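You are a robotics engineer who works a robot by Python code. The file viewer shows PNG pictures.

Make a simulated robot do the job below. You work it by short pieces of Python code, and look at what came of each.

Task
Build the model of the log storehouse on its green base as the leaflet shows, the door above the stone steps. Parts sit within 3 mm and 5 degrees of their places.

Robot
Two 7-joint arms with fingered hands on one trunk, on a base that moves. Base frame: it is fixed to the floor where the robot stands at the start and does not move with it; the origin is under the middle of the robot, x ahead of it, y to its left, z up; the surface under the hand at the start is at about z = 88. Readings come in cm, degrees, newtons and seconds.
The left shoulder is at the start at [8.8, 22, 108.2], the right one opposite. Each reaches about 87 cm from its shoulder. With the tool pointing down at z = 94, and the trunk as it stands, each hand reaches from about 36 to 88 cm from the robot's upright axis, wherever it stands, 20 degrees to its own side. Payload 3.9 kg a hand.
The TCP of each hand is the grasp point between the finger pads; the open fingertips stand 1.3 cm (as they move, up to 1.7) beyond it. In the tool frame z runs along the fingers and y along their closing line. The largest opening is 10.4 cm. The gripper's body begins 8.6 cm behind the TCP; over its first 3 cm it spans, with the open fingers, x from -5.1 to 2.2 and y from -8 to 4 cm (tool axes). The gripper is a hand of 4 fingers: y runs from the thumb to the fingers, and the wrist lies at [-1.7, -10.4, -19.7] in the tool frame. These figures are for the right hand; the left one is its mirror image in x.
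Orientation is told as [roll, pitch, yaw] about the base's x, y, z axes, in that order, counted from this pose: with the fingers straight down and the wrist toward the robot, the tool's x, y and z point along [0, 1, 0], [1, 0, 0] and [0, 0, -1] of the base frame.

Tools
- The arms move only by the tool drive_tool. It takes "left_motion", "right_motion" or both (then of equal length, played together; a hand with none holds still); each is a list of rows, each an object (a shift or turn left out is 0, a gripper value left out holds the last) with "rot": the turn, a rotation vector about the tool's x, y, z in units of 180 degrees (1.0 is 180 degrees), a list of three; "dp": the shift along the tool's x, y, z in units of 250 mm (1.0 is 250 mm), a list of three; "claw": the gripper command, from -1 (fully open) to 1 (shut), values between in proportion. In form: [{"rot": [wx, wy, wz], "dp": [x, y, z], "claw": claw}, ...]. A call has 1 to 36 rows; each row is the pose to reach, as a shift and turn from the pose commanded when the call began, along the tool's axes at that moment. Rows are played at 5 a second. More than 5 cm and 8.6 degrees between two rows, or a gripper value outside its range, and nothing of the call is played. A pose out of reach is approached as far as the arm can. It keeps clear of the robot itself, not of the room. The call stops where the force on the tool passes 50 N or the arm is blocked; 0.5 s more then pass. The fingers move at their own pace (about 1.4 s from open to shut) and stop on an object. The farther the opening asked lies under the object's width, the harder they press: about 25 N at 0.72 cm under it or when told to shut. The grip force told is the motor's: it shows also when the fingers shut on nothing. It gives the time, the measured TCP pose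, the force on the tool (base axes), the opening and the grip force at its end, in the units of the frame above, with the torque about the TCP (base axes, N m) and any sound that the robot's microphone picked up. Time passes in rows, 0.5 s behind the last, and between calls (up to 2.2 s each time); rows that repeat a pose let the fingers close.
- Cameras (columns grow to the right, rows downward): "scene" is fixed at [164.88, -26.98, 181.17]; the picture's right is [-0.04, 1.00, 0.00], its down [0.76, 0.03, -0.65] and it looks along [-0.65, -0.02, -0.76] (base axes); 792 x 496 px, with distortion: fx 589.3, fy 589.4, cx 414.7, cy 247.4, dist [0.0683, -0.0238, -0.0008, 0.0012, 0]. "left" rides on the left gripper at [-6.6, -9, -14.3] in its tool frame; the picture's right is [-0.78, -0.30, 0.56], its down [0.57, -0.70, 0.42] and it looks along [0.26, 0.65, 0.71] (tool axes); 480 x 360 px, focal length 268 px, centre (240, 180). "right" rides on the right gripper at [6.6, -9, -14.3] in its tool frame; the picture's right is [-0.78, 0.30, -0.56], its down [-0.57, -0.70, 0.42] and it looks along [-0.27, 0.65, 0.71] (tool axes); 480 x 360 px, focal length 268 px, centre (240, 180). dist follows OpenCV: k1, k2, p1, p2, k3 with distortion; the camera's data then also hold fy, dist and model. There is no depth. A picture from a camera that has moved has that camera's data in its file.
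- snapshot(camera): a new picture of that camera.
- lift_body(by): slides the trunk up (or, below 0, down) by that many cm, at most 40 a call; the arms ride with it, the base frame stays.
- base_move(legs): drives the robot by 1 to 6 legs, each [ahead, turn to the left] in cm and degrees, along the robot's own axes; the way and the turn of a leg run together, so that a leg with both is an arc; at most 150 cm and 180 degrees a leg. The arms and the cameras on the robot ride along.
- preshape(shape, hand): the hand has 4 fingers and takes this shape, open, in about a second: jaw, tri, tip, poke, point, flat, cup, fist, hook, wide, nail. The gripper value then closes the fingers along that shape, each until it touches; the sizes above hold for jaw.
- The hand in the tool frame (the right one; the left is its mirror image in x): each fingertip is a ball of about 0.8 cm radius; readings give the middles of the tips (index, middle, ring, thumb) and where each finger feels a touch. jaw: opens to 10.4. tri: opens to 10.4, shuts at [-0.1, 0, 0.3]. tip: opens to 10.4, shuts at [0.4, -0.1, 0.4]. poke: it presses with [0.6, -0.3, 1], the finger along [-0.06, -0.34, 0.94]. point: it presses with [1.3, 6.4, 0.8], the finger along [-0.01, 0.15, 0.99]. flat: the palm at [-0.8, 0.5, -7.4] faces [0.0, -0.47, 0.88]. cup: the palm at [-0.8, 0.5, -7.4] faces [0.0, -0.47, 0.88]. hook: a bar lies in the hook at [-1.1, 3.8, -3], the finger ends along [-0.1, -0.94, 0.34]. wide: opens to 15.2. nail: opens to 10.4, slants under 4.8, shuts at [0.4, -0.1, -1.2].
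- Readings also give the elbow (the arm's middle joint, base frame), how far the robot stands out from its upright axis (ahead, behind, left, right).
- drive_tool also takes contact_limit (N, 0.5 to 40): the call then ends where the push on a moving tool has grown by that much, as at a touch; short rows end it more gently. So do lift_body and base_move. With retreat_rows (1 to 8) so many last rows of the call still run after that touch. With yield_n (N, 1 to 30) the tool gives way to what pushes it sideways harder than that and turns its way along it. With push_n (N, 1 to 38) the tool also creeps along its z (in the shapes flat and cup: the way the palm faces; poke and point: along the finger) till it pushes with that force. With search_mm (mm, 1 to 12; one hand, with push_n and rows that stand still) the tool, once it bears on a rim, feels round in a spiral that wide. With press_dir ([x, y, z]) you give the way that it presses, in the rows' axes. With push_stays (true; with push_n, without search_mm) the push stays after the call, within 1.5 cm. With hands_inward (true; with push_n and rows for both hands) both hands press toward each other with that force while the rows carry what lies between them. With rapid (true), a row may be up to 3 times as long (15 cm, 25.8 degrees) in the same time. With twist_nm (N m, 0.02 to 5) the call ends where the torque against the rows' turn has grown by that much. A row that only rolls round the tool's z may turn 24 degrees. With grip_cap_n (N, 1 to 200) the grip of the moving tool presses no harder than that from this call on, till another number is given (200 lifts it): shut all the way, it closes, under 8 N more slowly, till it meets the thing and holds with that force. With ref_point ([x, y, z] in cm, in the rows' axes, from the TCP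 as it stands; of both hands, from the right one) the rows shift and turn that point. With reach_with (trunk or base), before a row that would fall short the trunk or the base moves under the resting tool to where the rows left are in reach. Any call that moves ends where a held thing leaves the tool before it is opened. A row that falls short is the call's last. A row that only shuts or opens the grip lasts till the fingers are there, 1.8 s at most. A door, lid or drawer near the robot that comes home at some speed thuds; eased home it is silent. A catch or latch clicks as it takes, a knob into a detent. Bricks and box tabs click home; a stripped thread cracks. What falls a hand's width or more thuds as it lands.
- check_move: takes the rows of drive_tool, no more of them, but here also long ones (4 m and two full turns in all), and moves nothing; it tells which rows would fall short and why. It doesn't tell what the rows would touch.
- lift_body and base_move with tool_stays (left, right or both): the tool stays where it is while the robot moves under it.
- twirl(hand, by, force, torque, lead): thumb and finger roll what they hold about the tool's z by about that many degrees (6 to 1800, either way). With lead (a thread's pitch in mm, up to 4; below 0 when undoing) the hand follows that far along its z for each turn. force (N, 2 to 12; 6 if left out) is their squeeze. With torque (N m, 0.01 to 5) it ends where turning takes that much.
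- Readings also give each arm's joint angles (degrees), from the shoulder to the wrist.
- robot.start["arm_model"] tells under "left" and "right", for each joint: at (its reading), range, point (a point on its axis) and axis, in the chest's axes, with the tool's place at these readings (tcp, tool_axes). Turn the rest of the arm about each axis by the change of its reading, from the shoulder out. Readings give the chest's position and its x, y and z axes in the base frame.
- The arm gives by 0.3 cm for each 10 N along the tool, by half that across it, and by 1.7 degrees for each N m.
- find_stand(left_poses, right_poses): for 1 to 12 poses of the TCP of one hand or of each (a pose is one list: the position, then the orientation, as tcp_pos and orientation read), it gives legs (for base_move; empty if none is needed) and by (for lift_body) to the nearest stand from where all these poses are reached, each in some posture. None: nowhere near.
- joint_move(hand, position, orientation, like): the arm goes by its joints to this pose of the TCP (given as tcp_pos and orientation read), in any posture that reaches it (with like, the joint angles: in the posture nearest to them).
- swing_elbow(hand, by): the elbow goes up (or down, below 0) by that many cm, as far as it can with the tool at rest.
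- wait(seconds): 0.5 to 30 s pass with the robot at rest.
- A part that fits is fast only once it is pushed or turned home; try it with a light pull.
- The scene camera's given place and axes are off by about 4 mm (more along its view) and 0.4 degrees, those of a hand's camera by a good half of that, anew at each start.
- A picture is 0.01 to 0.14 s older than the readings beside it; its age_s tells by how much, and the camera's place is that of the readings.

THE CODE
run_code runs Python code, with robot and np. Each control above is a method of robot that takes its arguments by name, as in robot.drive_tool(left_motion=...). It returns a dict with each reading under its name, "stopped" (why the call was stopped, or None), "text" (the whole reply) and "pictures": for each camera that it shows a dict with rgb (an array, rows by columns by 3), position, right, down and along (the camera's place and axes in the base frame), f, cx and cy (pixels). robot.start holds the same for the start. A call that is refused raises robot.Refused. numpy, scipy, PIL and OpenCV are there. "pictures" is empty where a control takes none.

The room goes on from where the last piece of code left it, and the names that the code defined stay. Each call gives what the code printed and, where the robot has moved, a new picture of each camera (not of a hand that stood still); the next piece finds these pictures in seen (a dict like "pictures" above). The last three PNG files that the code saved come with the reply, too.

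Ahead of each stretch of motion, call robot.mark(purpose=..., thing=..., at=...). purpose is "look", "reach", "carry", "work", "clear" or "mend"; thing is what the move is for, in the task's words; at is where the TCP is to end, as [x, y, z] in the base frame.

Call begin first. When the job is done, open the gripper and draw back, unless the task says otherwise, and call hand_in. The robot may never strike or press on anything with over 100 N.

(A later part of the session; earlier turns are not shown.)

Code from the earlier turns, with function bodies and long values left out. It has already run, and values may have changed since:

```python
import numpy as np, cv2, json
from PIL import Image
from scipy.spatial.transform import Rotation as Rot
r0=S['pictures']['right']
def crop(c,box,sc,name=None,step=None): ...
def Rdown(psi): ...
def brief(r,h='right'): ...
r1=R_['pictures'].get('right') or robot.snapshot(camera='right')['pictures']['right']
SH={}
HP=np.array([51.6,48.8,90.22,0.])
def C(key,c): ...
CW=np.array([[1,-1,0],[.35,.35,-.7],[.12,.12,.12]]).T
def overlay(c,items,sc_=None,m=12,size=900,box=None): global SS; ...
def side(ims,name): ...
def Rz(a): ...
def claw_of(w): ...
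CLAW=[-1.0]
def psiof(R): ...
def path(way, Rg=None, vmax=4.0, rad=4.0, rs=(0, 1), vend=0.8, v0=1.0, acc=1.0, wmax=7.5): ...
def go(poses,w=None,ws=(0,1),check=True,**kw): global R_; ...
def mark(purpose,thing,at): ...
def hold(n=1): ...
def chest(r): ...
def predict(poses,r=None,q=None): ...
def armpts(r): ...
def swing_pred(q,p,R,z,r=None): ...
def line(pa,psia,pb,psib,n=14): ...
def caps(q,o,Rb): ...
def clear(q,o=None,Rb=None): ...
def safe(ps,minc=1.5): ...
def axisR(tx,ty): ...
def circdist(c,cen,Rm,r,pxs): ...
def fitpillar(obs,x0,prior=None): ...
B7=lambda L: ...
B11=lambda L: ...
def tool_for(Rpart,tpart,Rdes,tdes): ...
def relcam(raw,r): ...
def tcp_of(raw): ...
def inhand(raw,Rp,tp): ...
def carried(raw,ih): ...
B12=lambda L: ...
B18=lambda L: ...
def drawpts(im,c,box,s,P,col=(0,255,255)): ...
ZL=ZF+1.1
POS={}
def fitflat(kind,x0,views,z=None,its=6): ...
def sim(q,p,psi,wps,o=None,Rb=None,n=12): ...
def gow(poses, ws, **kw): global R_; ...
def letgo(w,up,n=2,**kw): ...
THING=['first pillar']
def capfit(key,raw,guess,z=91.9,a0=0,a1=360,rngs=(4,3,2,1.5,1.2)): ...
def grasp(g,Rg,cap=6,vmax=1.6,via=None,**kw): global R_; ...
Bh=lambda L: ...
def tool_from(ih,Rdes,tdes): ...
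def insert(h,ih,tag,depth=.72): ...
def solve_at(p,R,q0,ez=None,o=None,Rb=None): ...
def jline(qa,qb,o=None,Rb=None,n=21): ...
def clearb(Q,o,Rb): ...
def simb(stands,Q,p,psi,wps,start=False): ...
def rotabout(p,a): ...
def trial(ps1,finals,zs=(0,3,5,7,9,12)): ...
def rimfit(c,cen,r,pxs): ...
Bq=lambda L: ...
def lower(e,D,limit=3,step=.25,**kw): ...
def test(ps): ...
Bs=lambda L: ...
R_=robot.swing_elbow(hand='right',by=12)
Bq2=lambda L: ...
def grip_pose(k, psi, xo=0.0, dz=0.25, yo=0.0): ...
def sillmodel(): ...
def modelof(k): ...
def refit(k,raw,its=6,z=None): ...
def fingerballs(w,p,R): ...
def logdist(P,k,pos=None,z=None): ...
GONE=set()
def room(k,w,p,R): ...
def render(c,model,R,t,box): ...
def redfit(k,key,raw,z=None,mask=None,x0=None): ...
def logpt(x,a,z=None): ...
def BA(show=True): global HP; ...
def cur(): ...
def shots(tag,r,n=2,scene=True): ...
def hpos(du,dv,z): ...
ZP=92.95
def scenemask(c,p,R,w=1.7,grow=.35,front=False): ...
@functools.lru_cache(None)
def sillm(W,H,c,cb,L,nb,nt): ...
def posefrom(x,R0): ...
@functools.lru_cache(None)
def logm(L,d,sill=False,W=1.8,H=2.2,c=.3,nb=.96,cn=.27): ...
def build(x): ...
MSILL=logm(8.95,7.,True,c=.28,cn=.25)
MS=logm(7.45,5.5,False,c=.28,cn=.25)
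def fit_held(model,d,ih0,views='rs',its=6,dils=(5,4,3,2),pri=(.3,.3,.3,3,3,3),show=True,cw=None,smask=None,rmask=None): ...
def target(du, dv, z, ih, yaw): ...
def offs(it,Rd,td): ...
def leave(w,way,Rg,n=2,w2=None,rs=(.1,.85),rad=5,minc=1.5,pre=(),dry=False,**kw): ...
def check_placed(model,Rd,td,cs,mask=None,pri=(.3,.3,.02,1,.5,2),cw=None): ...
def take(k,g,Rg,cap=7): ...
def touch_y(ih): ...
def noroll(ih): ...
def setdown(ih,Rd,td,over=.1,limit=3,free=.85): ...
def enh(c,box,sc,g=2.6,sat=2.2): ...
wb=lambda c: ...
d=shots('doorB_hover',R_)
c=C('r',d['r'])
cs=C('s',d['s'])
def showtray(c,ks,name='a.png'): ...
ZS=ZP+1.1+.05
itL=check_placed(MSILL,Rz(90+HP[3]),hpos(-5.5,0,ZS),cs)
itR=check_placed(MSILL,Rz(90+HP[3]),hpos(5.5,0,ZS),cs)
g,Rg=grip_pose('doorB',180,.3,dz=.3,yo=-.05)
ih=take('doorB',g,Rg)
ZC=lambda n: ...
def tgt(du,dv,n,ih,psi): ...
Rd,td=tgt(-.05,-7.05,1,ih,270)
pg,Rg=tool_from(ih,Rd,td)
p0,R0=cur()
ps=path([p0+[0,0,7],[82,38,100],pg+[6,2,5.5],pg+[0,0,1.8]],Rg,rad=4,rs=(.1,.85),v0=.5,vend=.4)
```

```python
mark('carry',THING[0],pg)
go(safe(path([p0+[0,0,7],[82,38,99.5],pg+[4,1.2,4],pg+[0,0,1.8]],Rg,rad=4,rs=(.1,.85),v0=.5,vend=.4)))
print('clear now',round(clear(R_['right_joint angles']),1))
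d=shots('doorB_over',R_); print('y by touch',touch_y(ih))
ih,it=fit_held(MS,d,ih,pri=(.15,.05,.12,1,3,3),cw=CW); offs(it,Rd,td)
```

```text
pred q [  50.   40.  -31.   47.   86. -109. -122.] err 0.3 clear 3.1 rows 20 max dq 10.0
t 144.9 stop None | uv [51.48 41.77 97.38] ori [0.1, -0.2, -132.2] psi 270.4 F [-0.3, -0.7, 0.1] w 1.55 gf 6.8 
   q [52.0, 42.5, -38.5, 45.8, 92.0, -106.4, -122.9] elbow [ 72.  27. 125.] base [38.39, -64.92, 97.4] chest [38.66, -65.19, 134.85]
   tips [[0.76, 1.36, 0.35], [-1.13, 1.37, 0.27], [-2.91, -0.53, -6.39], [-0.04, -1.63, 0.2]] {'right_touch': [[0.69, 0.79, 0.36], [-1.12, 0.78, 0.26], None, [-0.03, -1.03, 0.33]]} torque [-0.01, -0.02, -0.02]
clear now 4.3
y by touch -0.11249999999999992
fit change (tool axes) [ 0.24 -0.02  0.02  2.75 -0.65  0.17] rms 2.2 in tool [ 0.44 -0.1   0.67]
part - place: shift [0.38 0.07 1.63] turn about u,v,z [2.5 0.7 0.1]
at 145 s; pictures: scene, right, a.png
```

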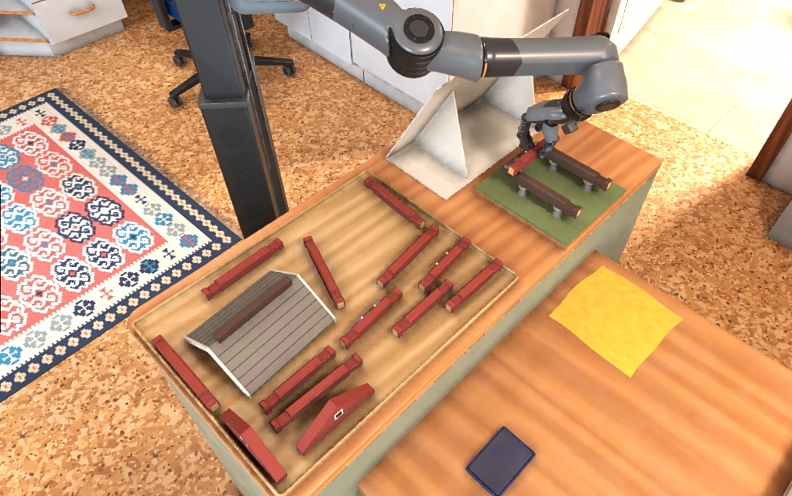

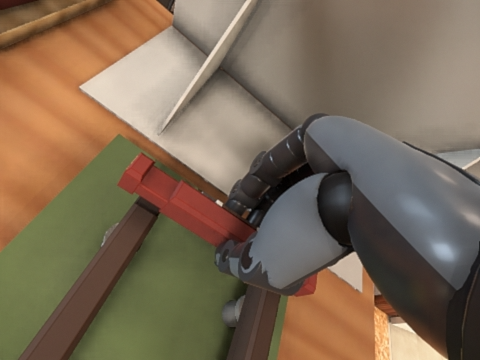

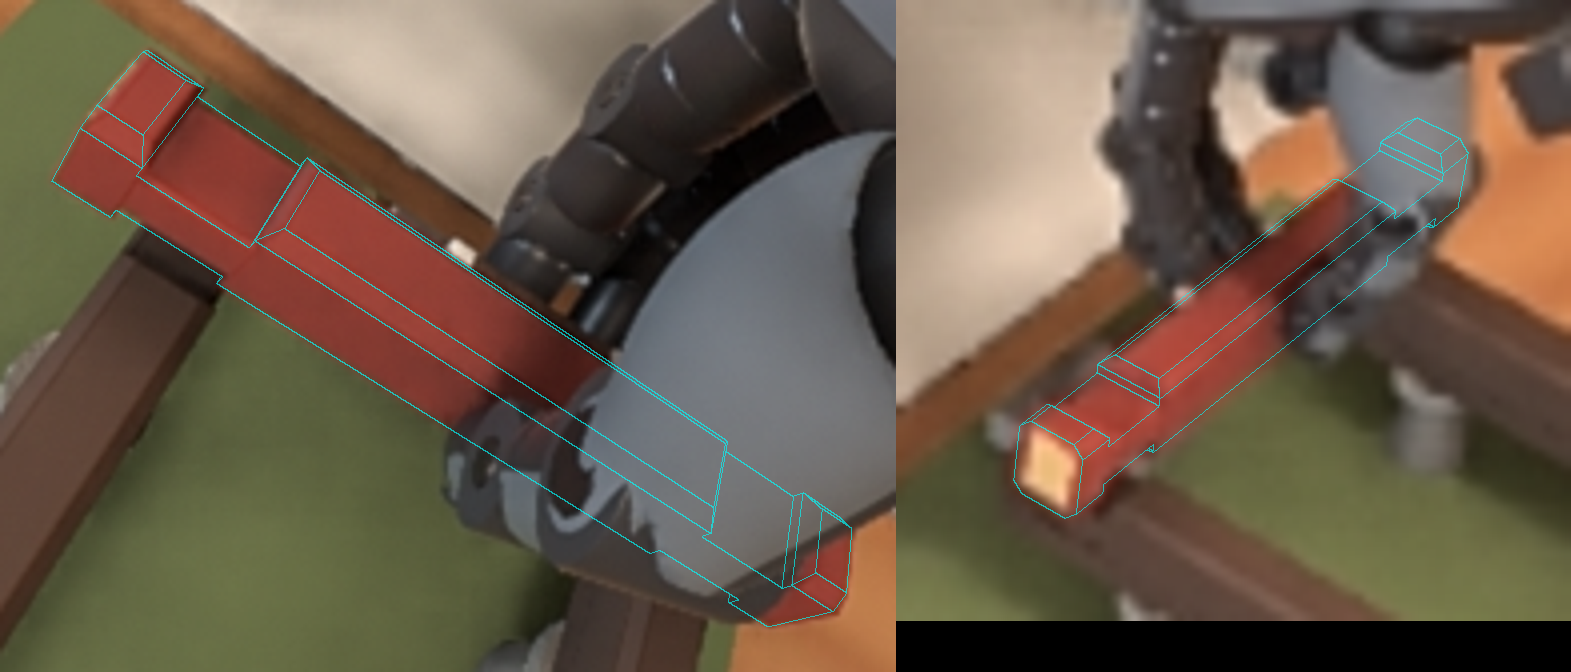

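```python
PLACED=[(MSILL,Rz(90+HP[3]),hpos(-5.55,-.11,ZC(0)+.03)),(MSILL,Rz(90+HP[3]),hpos(5.45,-.02,ZC(0)+.02))]
c=C('r',d['r']); overlay(c,PLACED,4,box=(30,150,330,360)).save('b.png')
ih=noroll(ih); setdown(ih,Rd,td,free=1.2)
d=shots('doorB_c',R_); ih2,it=fit_held(MS,d,ih,dils=(3,2),its=4,pri=(.1,.04,.1,1,2,2),cw=CW); offs(it,Rd,td)
```

```text
pred q [  54.   39.  -40.   39.   90. -105. -126.] err 0.0 clear 3.7 rows 9 max dq 1.0
t 147.4 stop stopped in row 9 (right hand): the force on the tool changed by as much as was asked; the commanded pose now lies on the row's line, as far along as the tool got | uv [50.93 41.77 95.92] ori [1.1, 0.1, -132.7] psi 269.9 F [0.4, -0.6, 0.5] w 1.55 gf 7.1 
   q [54.0, 39.2, -39.9, 39.6, 90.1, -105.2, -124.8] elbow [ 70.  26. 124.] base [38.39, -64.92, 97.4] chest [38.63, -65.2, 134.85]
   tips [[0.76, 1.36, 0.35], [-1.13, 1.37, 0.27], [-2.91, -0.53, -6.39], [-0.04, -1.63, 0.2]] {'right_touch': [[0.84, 0.8, 0.39], [-1.03, 0.78, 0.29], None, [0.02, -0.95, 0.29]]} torque [-0.01, -0.02, -0.03]
tool - aim [-0.15  0.06  0.13] [ 0.1 -0.3 -0.4]
fit change (tool axes) [ 0.    0.03 -0.01  1.16 -0.37 -0.22] rms 2.2 in tool [ 0.44 -0.07  0.66]
part - place: shift [-0.14  0.03  0.14] turn about u,v,z [ 1.3  0.  -0.2]
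at 147 s; pictures: scene, right, b.png, a.png
```

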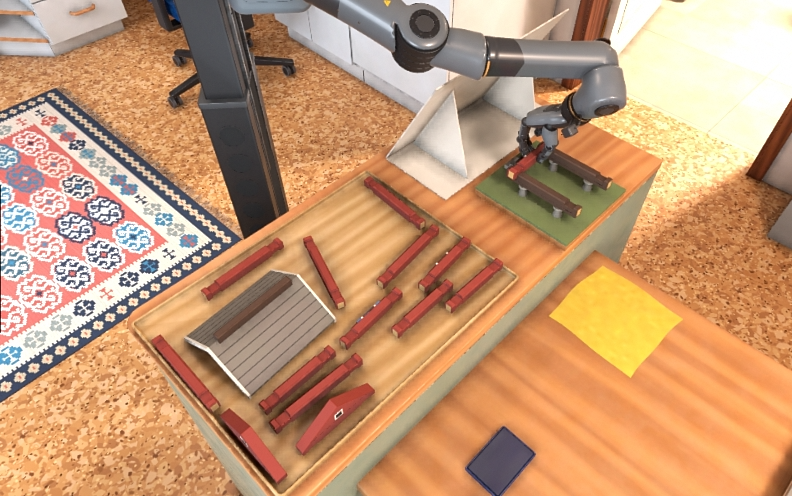

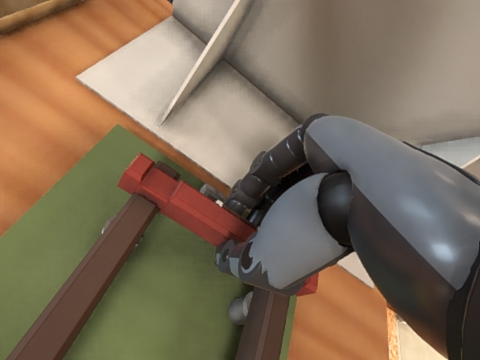

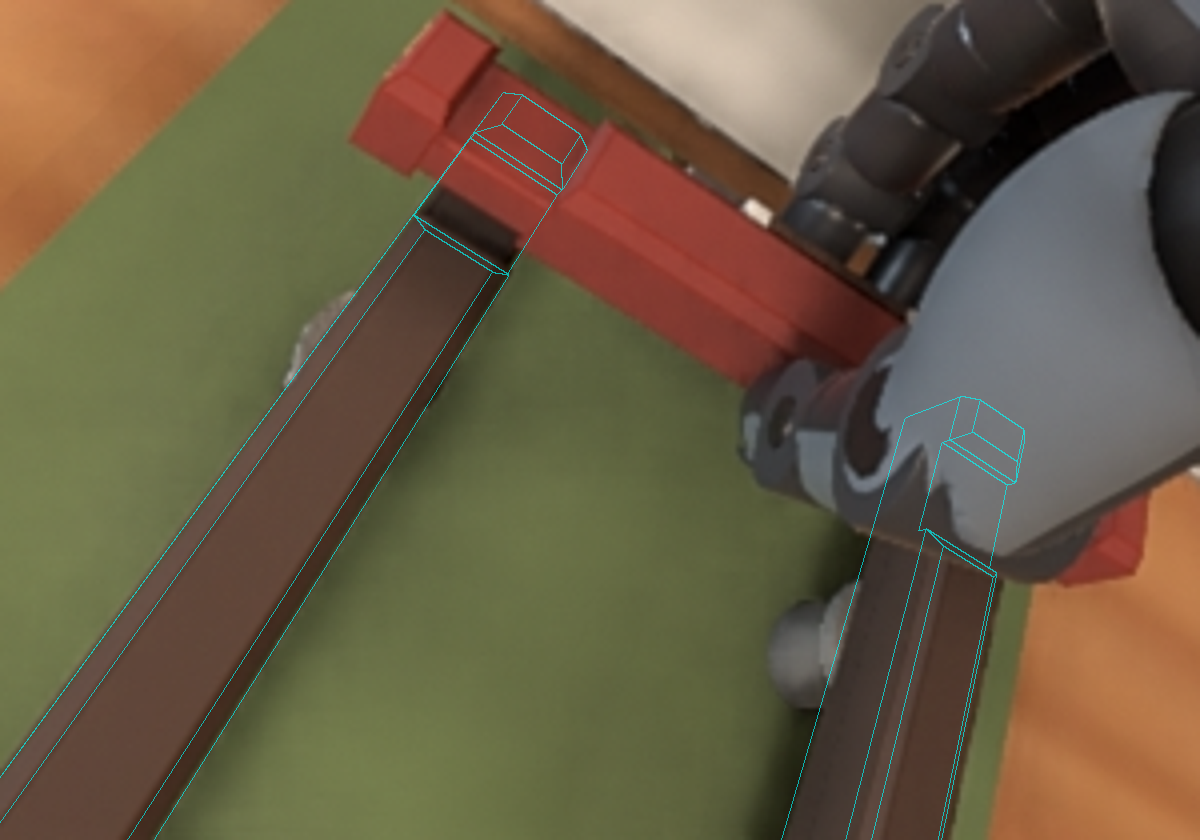

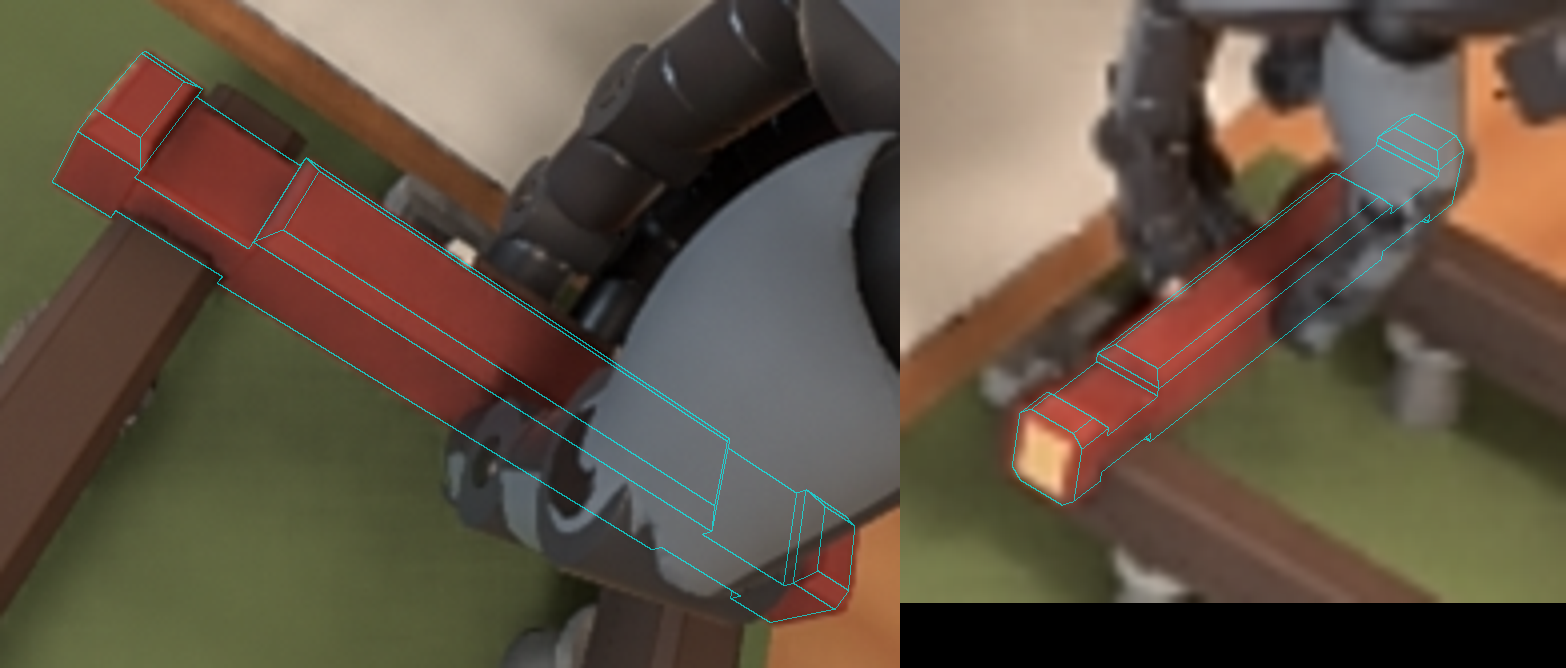

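```python
def path(way,Rg=None,vmax=4.0,rad=4.0,rs=(0,1),vend=0.8,v0=1.0,acc=1.0,wmax=7.9,start=None):
    p0,R0=cur() if start is None else start; Rg=R0 if Rg is None else Rg
    pts=[p0]+[np.array(w,float) for w in way]; dense=[pts[0]]
    for i in range(1,len(pts)):
        if i<len(pts)-1:
            a,b,c=pts[i-1],pts[i],pts[i+1]; la,lc=np.linalg.norm(b-a),np.linalg.norm(c-b)
            ra=min(rad,la*(.6 if i==1 else .5)); rc=min(rad,lc*(.75 if i==len(pts)-2 else .5)); A=b+(a-b)*ra/la; Cc=b+(c-b)*rc/lc
            dense+=[(1-t)**2*A+2*t*(1-t)*b+t*t*Cc for t in np.linspace(0,1,12)]
        else: dense.append(pts[i])
    dense=np.array(dense); s=np.r_[0,np.cumsum(np.linalg.norm(np.diff(dense,axis=0),axis=1))]; L=max(s[-1],1e-6)
    wrap=lambda a:(a+20)%360-20   # the wrist's range of headings
    dpsi=wrap(psiof(Rg))-wrap(psiof(R0)); rv=Rot.from_matrix(Rz(-dpsi)@Rg@R0.T).as_rotvec(); ang=np.hypot(dpsi,np.degrees(np.linalg.norm(rv)))
    g=np.linspace(0,L,400); fr=np.clip((g/L-rs[0])/(rs[1]-rs[0]),0,1); fr=0.5*fr+0.5*fr*fr*(3-2*fr)
    v=np.minimum(vmax,wmax/np.maximum(np.gradient(fr*ang,g),1e-6)); v=np.minimum(v,np.sqrt(v0**2+2*acc*g)); v=np.minimum(v,np.sqrt(vend**2+2*acc*(L-g)))
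    T=np.r_[0,np.cumsum(np.diff(g)/((v[1:]+v[:-1])/2))]; n=max(1,int(np.ceil(T[-1])))
    gs=np.interp(np.linspace(0,T[-1],n+1)[1:],T,g)
    return [(np.array([np.interp(x,s,dense[:,k]) for k in range(3)]),Rz(dpsi*np.interp(x,g,fr))@Rot.from_rotvec(rv*np.interp(x,g,fr)).as_matrix()@R0) for x in gs]
PLACED.append((MS,Rd,td+[-.08,0,.03]))
g,Rg=grip_pose('shortB',90,2.3,yo=-.05); print(g,room('shortB',2.8,g,Rg))
leave(2.8,[5.5,g+[-7,0,9],g+[0,0,4]],Rg,rs=(.07,.93),rad=4,dry=True)
```

```text
[95.84866602 49.59058802 90.31      ] {'doorT': 0.89}
pred [-51.  65.  16.  99.  35. -33.  59.] err 0.0 clear 3.8 rows 29 dq 20.0 min|j6| 17.0 | every row is in reach
at 147 s; pictures: scene
```

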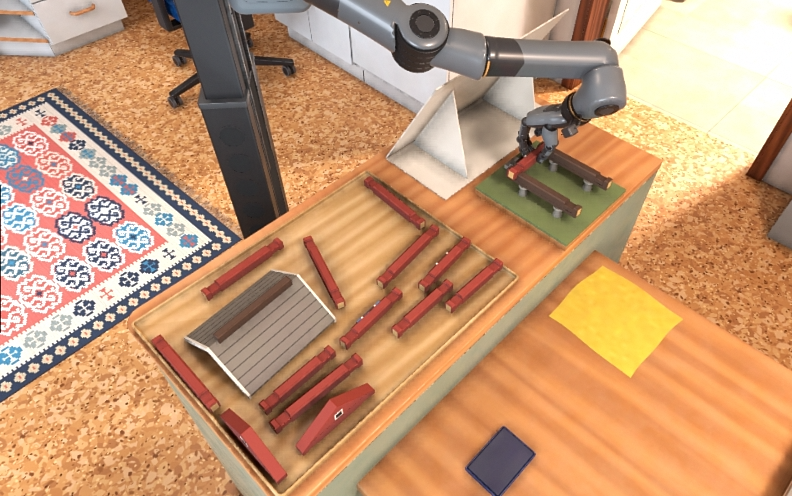

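```python
import inspect
print(cur(), g, POS, GONE)
```

```text
(array([50.93714904, 41.74640221, 95.93931182]), array([[ 0.99981379, -0.00139909,  0.01924652],
       [-0.00143426, -0.99999733,  0.00181377],
       [ 0.01924393, -0.00184103, -0.99981312]])) [95.84866602 49.59058802 90.31      ] {'shortA': array([ 8.28364327e+01,  5.28453368e+01, -9.77117801e-03]), 'shortB': array([93.55065785, 49.48261375,  1.44475828]), 'shortC': array([118.69349643,  44.50978983,   0.86275396]), 'doorM': array([83.00628131, 45.32807588,  5.87669466]), 'doorT': array([101.68202702,  44.32547309,   4.66556127]), 'doorB': array([93.87454576, 23.62729832, 90.07287165]), 'longA': array([86.45391115, 38.76168465,  6.6766944 ]), 'longB': array([78.18386199, 26.00736778, 86.7651806 ]), 'longC': array([100.96002413,  29.81479212,  71.21010452]), 'longD': array([111.25531373,  18.07653099,   1.67868351]), 'longE': array([117.93061091,  48.66428182,  -1.54993393]), 'longF': array([131.30920179,  29.88500447,  89.69019287]), 'sillA': array([87.13351948, 24.38698915, 65.44055434]), 'sillB': array([100.54845266,  54.38050328,  -9.93577639]), 'pil2': array([99.08884651, 15.9635872 ,  0.        ]), 'pil3': array([124.77928612,  16.11670967,   0.        ]), 'pil4': array([130.94834736,  15.58851228,   0.        ])} {'sillA', 'sillB', 'doorB'}
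at 147 s; pictures: none, as the robot has not moved
```

```python
THING[0]='plain short log'; mark('reach',THING[0],g)
leave(2.8,[5.5,g+[-7,0,9],g+[0,0,4]],Rg,rs=(.07,.93),rad=4)
print(room('shortB',2.8,g,Rg))
d=shots('shortB_hover',R_); c=C('r',d['r'])
side([overlay(c,[(modelof(k),Rz(POS[k][2]),np.r_[POS[k][:2],ZL]) for k in ['shortB','doorT','shortA','doorM']],size=900)],'a.png')
```

```text
pred q [-51.  65.  16.  99.  35. -33.  59.] err 0.0 clear 3.8 rows 29 max dq 20.0
t 154.6 stop None | uv [95.96 49.55 94.15] ori [0.0, 0.1, 49.3] psi 91.9 F [-0.8, 0.6, 0.2] w 2.82 gf 0.0 
   q [-46.9, 57.0, 20.2, 99.6, 36.7, -38.8, 48.6] elbow [108.   8. 125.] base [38.38, -64.92, 97.4] chest [38.64, -64.98, 134.64]
   tips [[0.91, 2.21, 0.36], [-1.11, 2.15, 0.48], [-2.96, -0.61, -5.4], [-0.04, -2.35, 0.26]] {}
{'doorT': 0.89}
at 155 s; pictures: scene, right, a.png
```

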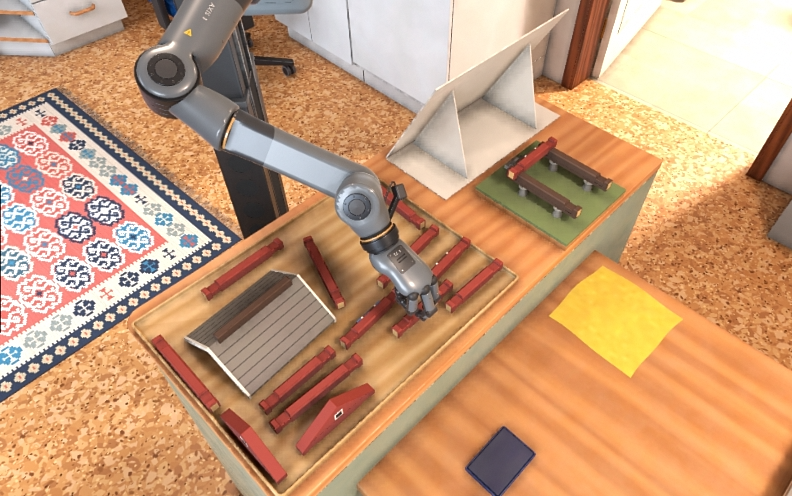

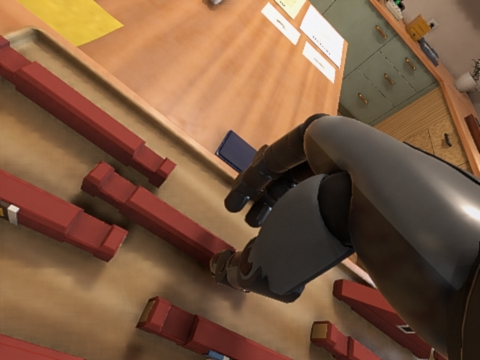

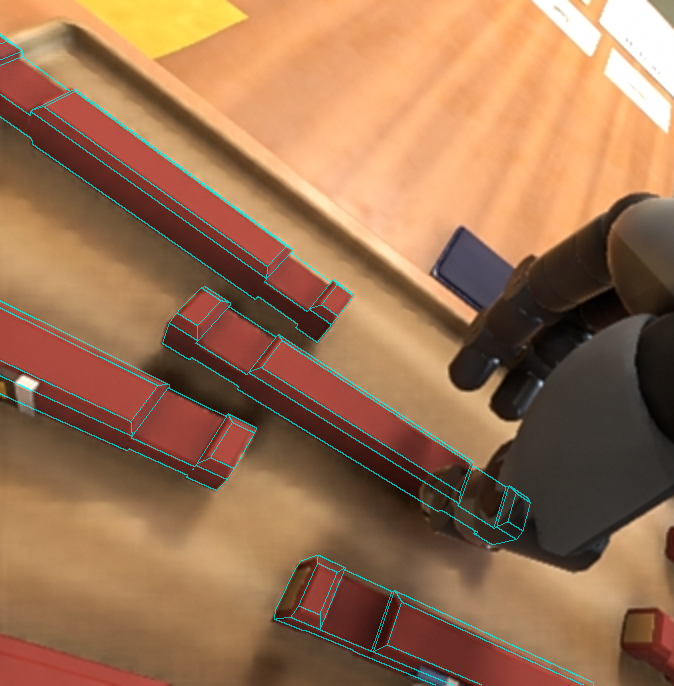

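```python
ih=take('shortB',g,Rg); print(ih[1].round(2))
Rd,td=tgt(0,7,1,ih,90); pg,Rg2=tool_from(ih,Rd,td); print(td,pg,psiof(Rg2))
p0,R0=cur()
ps=path([p0+[0,0,7],pg+[14,-1,6],pg+[4,0,4],pg+[0,0,1.8]],Rg2,rad=4,rs=(.1,.85),v0=.5,vend=.4); test(ps)
print([ (i,round(clear(a[0]),1),round(a[2][3,2])) for i,a in enumerate(predict(ps))])
print(PLACED[-1][2], len(PLACED))
```

```text
t 157.2 stop None | uv [95.7  49.58 90.37] ori [-0.1, 0.0, 48.7] psi 91.3 F [0.8, 0.2, 0.3] w 1.32 gf 6.7 
   q [-41.0, 54.2, 14.8, 93.8, 32.5, -36.5, 48.7] elbow [107.   8. 122.] base [38.38, -64.92, 97.4] chest [38.64, -64.99, 134.64]
   tips [[0.82, 1.32, 0.38], [-1.09, 1.37, 0.36], [-2.86, -0.61, -5.82], [0.0, -1.63, 0.31]] {'right_touch': [[0.76, 0.79, 0.41], [-1.11, 0.74, 0.36], None, [-0.1, -0.99, 0.31]]}
   at [95.7  49.65 90.31] aim [95.85 49.59 90.31]
[ 2.15 -0.11  0.6 ]
[51.54506238 55.84547469 95.15      ] [53.69271695 55.95991102 95.7550951 ] 90.05272973521298
pred [ 27.  49. -29.  77.  21. -71.  73.] err 0.0 clear 1.4 rows 16 dq 9.0 min|j6| 36.0 | every row is in reach
[(0, np.float64(22.3), 123), (1, np.float64(22.0), 124), (2, np.float64(21.2), 125), (3, np.float64(18.7), 126), (4, np.float64(15.7), 125), (5, np.float64(12.9), 124), (6, np.float64(10.4), 124), (7, np.float64(8.4), 123), (8, np.float64(7.2), 123), (9, np.float64(7.0), 122), (10, np.float64(6.0), 121), (11, np.float64(4.8), 120), (12, np.float64(3.5), 120), (13, np.float64(2.5), 119), (14, np.float64(1.7), 119), (15, np.float64(1.4), 119)]
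[51.4541349  41.79538997 95.18      ] 3
at 157 s; pictures: scene, right
```

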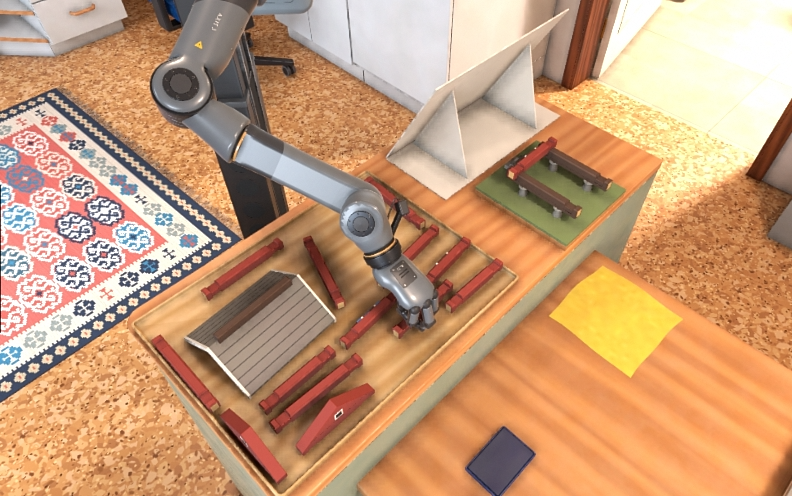

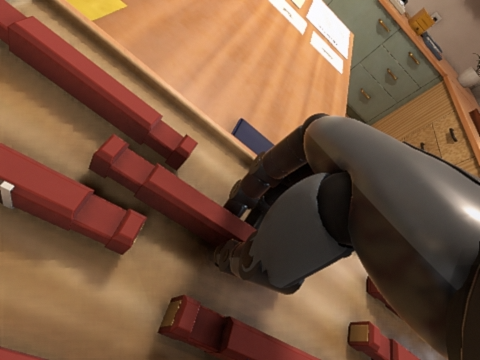

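```python
via=pg+[6,0,4.2]
ps1=path([p0+[0,0,7],pg+[16,-1,6],via],Rg2,rad=4,rs=(.1,.85),v0=.5,vend=.6)
trial(ps1,[(pg+[0,0,1.8],Rg2),(pg,Rg2)])
```

```text
to via: err 0.0 clear 4.0 elbow z 120 [ 17.  57. -22.  88.  25. -72.  71.] 14
  swing 0 err 0.0 clear 1.1 [ 27.  48. -30.  74.  20. -69.  74.]
  swing 3 err 0.0 clear 2.1 [ 29.  53. -38.  76.  25. -67.  79.]
  swing 5 err 0.0 clear 2.8 [ 32.  56. -44.  76.  28. -65.  82.]
  swing 7 err 0.0 clear 3.5 [ 34.  59. -50.  77.  31. -64.  85.]
  swing 9 err 0.0 clear 4.2 [ 38.  62. -56.  78.  34. -62.  88.]
  swing 12 err 0.0 clear 5.3 [ 45.  66. -69.  79.  39. -58.  93.]
at 157 s; pictures: none, as the robot has not moved
```

```python
mark('carry',THING[0],pg)
go(safe(ps1))
R_=robot.swing_elbow(hand='right',by=6); brief(R_)
go(safe(path([pg+[1,0,2.6],pg+[0,0,1.8]],Rg2,rad=2,v0=.8,vend=.4)))
d=shots('shortB_h',R_); ih,it=fit_held(MS,d,ih,pri=(.15,.05,.12,1,3,3),cw=CW); offs(it,Rd,td); print(touch_y(ih))
```

```text
pred q [ 17.  57. -22.  88.  25. -72.  71.] err 0.0 clear 4.0 rows 14 max dq 9.0
t 160.6 stop None | uv [ 60.02  56.17 100.27] ori [0.2, 0.0, 47.6] psi 90.2 F [0.4, -0.2, -0.5] w 1.39 gf 7.0 
   q [16.7, 56.0, -20.1, 87.1, 24.0, -71.8, 69.5] elbow [ 89.  23. 120.] base [38.38, -64.92, 97.4] chest [38.59, -65.09, 134.77]
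   tips [[0.82, 1.32, 0.38], [-1.09, 1.37, 0.36], [-3.04, -0.47, -6.44], [0.0, -1.63, 0.31]] {'right_touch': [[0.74, 0.74, 0.31], [-1.09, 0.83, 0.37], None, [-0.05, -1.06, 0.27]]} torque [0.02, 0.0, 0.01]
t 161.7 stop None | uv [ 59.99  56.19 100.23] ori [0.2, 0.0, 47.6] psi 90.2 F [-0.4, -0.2, -0.5] w 1.39 gf 7.1 
   q [24.1, 70.6, -39.8, 89.5, 34.9, -64.5, 82.2] elbow [ 90.  26. 126.] base [38.38, -64.92, 97.4] chest [38.61, -65.15, 134.82]
pred q [ 33.  59. -46.  78.  30. -66.  82.] err 0.0 clear 3.7 rows 5 max dq 3.0
t 163.0 stop None | uv [53.56 55.92 97.42] ori [-0.2, -0.2, 47.2] psi 89.8 F [0.3, -0.1, -0.5] w 1.39 gf 6.8 
   q [33.0, 58.4, -45.1, 78.0, 29.8, -66.7, 82.4] elbow [ 84.  26. 123.] base [38.38, -64.92, 97.4] chest [38.61, -65.14, 134.83]
   tips [[0.82, 1.32, 0.38], [-1.09, 1.37, 0.36], [-3.04, -0.47, -6.44], [0.0, -1.63, 0.31]] {'right_touch': [[0.84, 0.81, 0.38], [-1.12, 0.71, 0.41], None, [0.07, -0.93, 0.33]]} torque [-0.02, -0.01, 0.01]
fit change (tool axes) [ 0.14  0.07  0.08  2.6  -1.39 -0.04] rms 2.3 in tool [ 2.29 -0.05  0.68]
part - place: shift [-0.21  0.06  1.62] turn about u,v,z [-2.5 -1.5 -0.3]
-0.09874999999999994
at 163 s; pictures: scene, right, a.png
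```

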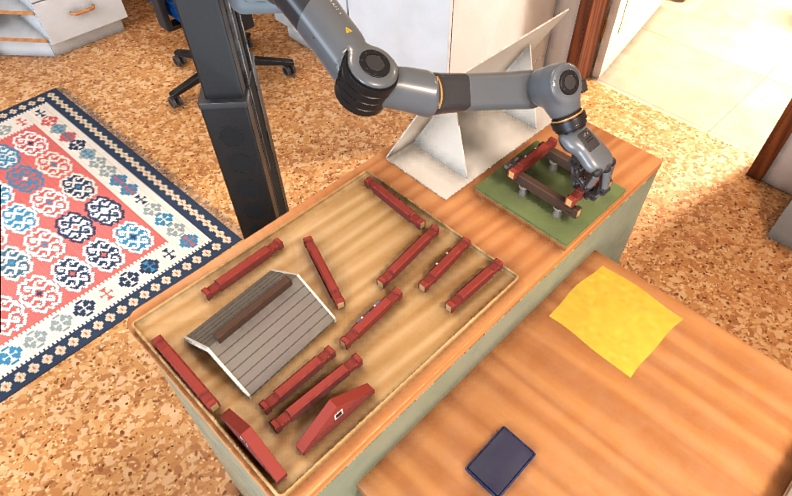

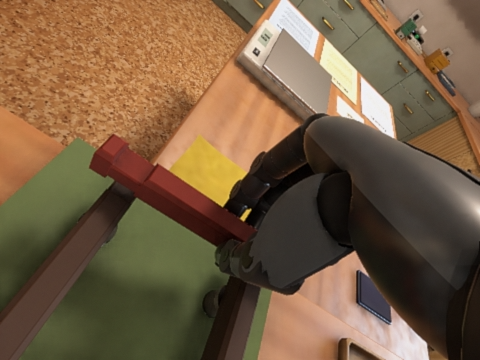

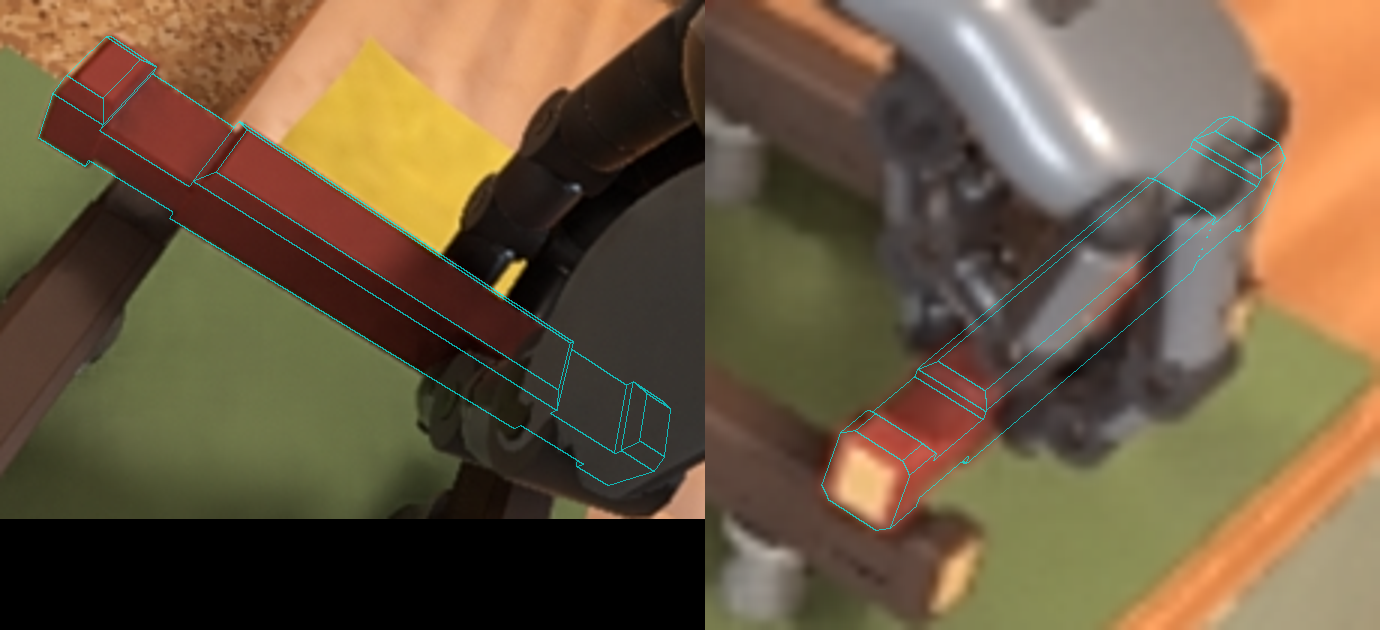

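```python
ih=noroll(ih); td=td+[-.04,-.05,0]
setdown(ih,Rd,td,free=1.2)
d=shots('shortB_d',R_); ih2,it=fit_held(MS,d,ih,pri=(.15,.05,.12,1,3,3),cw=CW); offs(it,Rd,td)
```

```text
pred q [ 31.  58. -45.  77.  29. -63.  83.] err 0.0 clear 3.0 rows 9 max dq 1.0
t 165.6 stop stopped in row 9 (right hand): the force on the tool changed by as much as was asked; the commanded pose now lies on the row's line, as far along as the tool got | uv [53.8  55.75 95.97] ori [1.2, -0.1, 47.6] psi 90.2 F [0.0, -0.4, 0.4] w 1.46 gf 6.4 
   q [31.4, 57.8, -45.0, 77.0, 28.7, -63.5, 83.0] elbow [ 84.  26. 122.] base [38.38, -64.92, 97.4] chest [38.6, -65.19, 134.82]
   tips [[0.82, 1.32, 0.38], [-1.08, 1.41, 0.3], [-3.04, -0.47, -6.44], [0.0, -1.63, 0.31]] {'right_touch': [[0.82, 0.83, 0.39], [-1.13, 0.86, 0.34], None, [-0.02, -0.98, 0.3]]} torque [0.0, 0.01, -0.03]
tool - aim [-0.05 -0.04  0.2 ] [ 0.1 -0.1  0.2]
fit change (tool axes) [-0.03  0.01  0.06  1.65 -0.24 -0.55] rms 2.4 in tool [ 2.26 -0.03  0.75]
part - place: shift [-0.02 -0.03  0.13] turn about u,v,z [-1.5 -0.3  0.8]
at 166 s; pictures: scene, right, a.png
```

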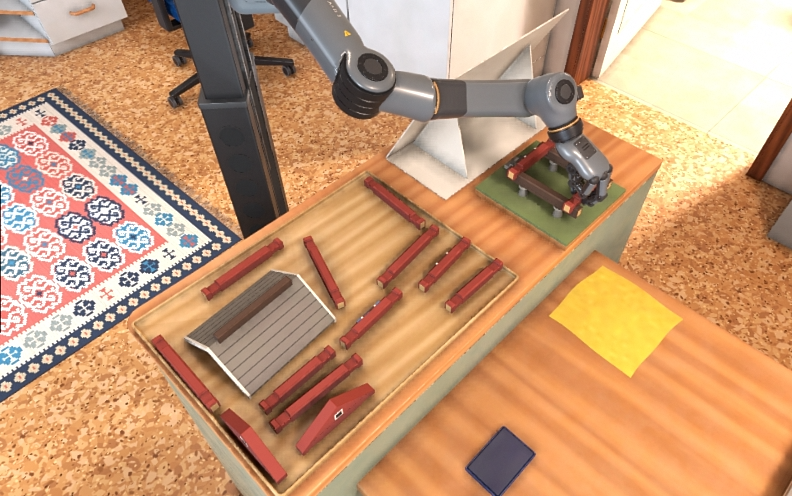

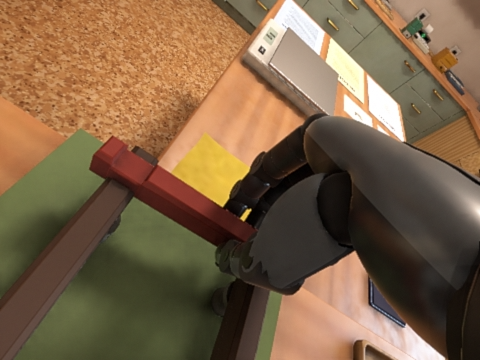

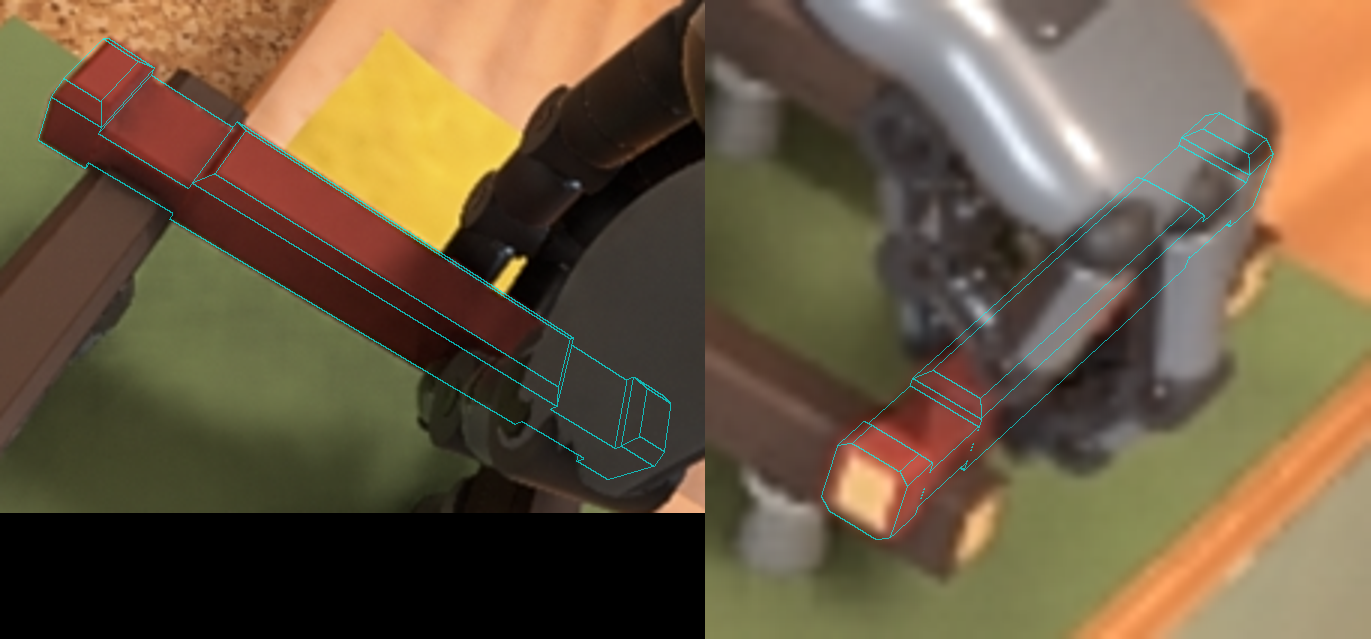

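```python
PLACED.append((MS,Rd,td+[0,0,.03]))
g,Rg=grip_pose('longA',90,0,yo=-.05); print(g,psiof(Rg),room('longA',2.8,g,Rg))
leave(2.8,[5.5,g+[-7,3,10],g+[0,0,4]],Rg,rs=(.2,.9),rad=4,dry=True)
def chain(pss):
    ps=sum(pss,[]); pr=predict(ps); i=0
    for s in pss:
        a=pr[i:i+len(s)]; i+=len(s); print('  seg',len(s),'err %.1f clear %.1f'%(max(x[1] for x in a),min(clear(x[0]) for x in a)),'elbow z %.0f'%a[-1][2][3,2],a[-1][0].round(0))
def simcycle(g,Rg,pg,Rp,lift=5.5,off=[-7,3,10]):
    p0,R0=cur()
    a=path([p0+[0,0,lift],g+off,g+[0,0,4]],Rg,rs=(.1,.9),rad=4,v0=.5); b=path([g],Rg,vmax=1.6,start=a[-1])
    c=path([g+[0,0,7],pg+[14,-1,6],pg+[4,0,4],pg+[0,0,1.8]],Rp,rad=4,rs=(.1,.85),v0=.5,vend=.4,start=b[-1]); e=path([pg],Rp,vmax=1,start=c[-1])
    chain([a,b,c,e])
simcycle(g,Rg,hpos(-5.5,0,ZC(2)+.65),Rdown(180))
simcycle(g,Rg,hpos(5.5,0,ZC(2)+.65),Rdown(180))
gB,RB=grip_pose('longB',180,0,yo=-.05); print(gB,psiof(RB),room('longB',2.8,gB,RB))
simcycle(gB,RB,hpos(-5.5,0,ZC(2)+.65),Rdown(180),off=[-3,8,10])
```

```text
[86.44809781 38.81134555 90.31      ] 96.6766944018369 {}
pred [-11. 120. -66. 116. -29. -28. 168.] err 0.0 clear 1.4 rows 16 dq 25.0 min|j6| 27.0 | every row is in reach
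  seg 14 err 0.0 clear 1.5 elbow z 147 [-11. 120. -66. 116. -29. -28. 168.]
  seg 3 err 0.0 clear 10.9 elbow z 142 [-12. 110. -66. 111. -27. -30. 162.]
  seg 18 err 0.1 clear 4.2 elbow z 130 [ 56.  65. -82.  52. -38.  41. 110.]
  seg 2 err 0.0 clear 10.5 elbow z 129 [ 54.  63. -81.  50. -37.  41. 107.]
  seg 14 err 0.0 clear 1.5 elbow z 147 [-11. 120. -66. 116. -29. -28. 168.]
  seg 3 err 0.0 clear 10.9 elbow z 142 [-12. 110. -66. 111. -27. -30. 162.]
  seg 17 err 3.8 clear 8.8 elbow z 140 [  83.   79. -136.   76.   15.   32.   72.]
  seg 2 err 0.0 clear 11.8 elbow z 139 [  80.   78. -134.   75.   18.   31.   70.]
[78.13394165 26.0101892  90.31      ] 176.76518059521698 {}
  seg 17 err 1.6 clear 0.8 elbow z 144 [  72.  124. -144.  130.   35.   11.   14.]
  seg 3 err 0.2 clear 9.5 elbow z 143 [  71.  113. -144.  128.   75.   13.  -20.]
  seg 16 err 0.0 clear 5.9 elbow z 130 [ 56.  65. -82.  52. -38.  41. 110.]
  seg 2 err 0.0 clear 10.5 elbow z 129 [ 54.  63. -82.  50. -37.  41. 107.]
at 166 s; pictures: scene
```

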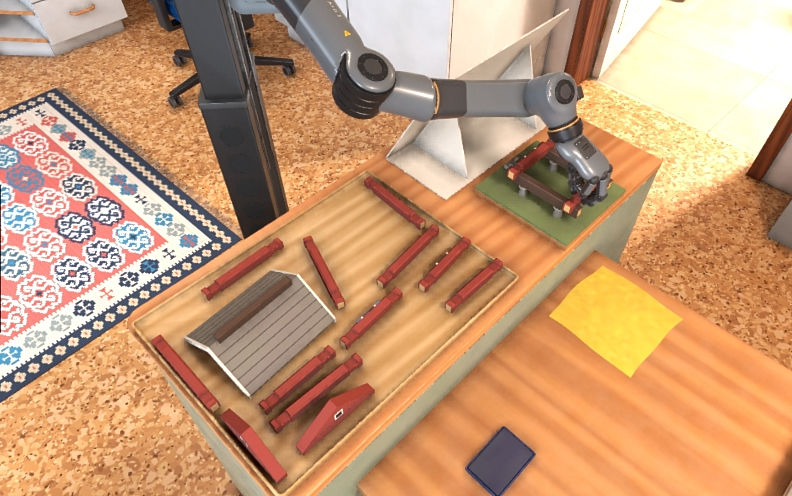

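```python
p0,R0=cur()
for way in ([5.5,g+[-7,3,10]],[5.0,g+[-5,12,9]],[5.0,g+[-2,13,8]],[5,g+[0,11,7]]):
    ps=path([p0+[0,0,way[0]]]+way[1:]+[g+[0,0,4]],Rg,rs=(.2,.9),rad=5,v0=.5); pr=predict(ps)
    print([round(float(clear(a[0])),1) for a in pr],pr[-1][0].round(0),pr[-1][2][3].round(0)); test(ps)
print(robot.start['arm_model']['right']['joints'] if 'joints' in robot.start['arm_model']['right'] else robot.start['arm_model']['right'])
```

```text
[3.3, 4.0, 4.9, 4.7, 3.5, 1.9, 1.5, 4.5, 4.1, 4.0, 6.1, 8.3, 9.8, 10.6] [-11. 120. -66. 116. -29. -28. 168.] [ 98.  21. 147.]
pred [-11. 120. -66. 116. -29. -28. 168.] err 0.0 clear 1.5 rows 14 dq 25.0 min|j6| 27.0 | every row is in reach
[3.3, 4.1, 5.1, 5.5, 5.7, 5.4, 6.5, 9.4, 11.7, 11.0, 10.2, 10.2, 10.4, 10.7] [-15. 120. -63. 116. -29. -28. 169.] [ 97.  21. 147.]
pred [-15. 120. -63. 116. -29. -28. 169.] err 0.2 clear 3.3 rows 14 dq 27.0 min|j6| 19.0 | every row is in reach
[3.3, 4.1, 5.1, 5.5, 5.9, 6.0, 6.7, 9.0, 12.7, 13.8, 13.1, 11.7, 11.0, 10.7, 10.7] [-15. 120. -63. 116. -29. -28. 169.] [ 97.  21. 147.]
pred [-15. 120. -63. 116. -29. -28. 169.] err 0.2 clear 3.3 rows 15 dq 31.0 min|j6| 15.0 | every row is in reach
[3.3, 4.0, 5.0, 5.3, 5.4, 5.3, 5.9, 8.3, 12.0, 12.9, 13.6, 12.6, 11.5, 10.9, 10.6] [-14. 120. -64. 116. -29. -28. 169.] [ 97.  21. 147.]
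pred [-14. 120. -64. 116. -29. -28. 169.] err 0.2 clear 3.3 rows 15 dq 31.0 min|j6| 15.0 | every row is in reach
{'at': [59.31, 87.84, -11.37, 114.79, -90.27, 100.13, -138.19], 'range': [[-66.0, 170.0], [-23.0, 147.0], [-147.0, 147.0], [2.0, 144.0], [-164.0, 164.0], [-115.0, 115.0], [-172.0, 172.0]], 'point': [[6.98, -15.35, 0.01], [8.75, -22.01, 0.97], [11.22, -30.26, 1.99], [18.96, -48.67, 6.43], [25.78, -43.73, 13.97], [33.63, -23.93, 24.99], [36.94, -23.93, 20.6]], 'axis': [[0.0, -0.9553, 0.2955], [-0.5102, -0.2541, -0.8216], [0.2849, -0.9513, 0.1173], [-0.6949, -0.1207, 0.7089], [0.4799, 0.6563, 0.5822], [-0.5322, 0.7453, -0.4015], [0.6021, -0.0001, -0.7984]], 'slides': [False, False, False, False, False, False, False], 'tcp': [44.08, -22.26, 5.34], 'tool_axes': [[0.0001, 1.0, 0.0], [1.0, -0.0001, 0.0004], [0.0004, 0.0, -1.0]]}
at 166 s; pictures: scene
```

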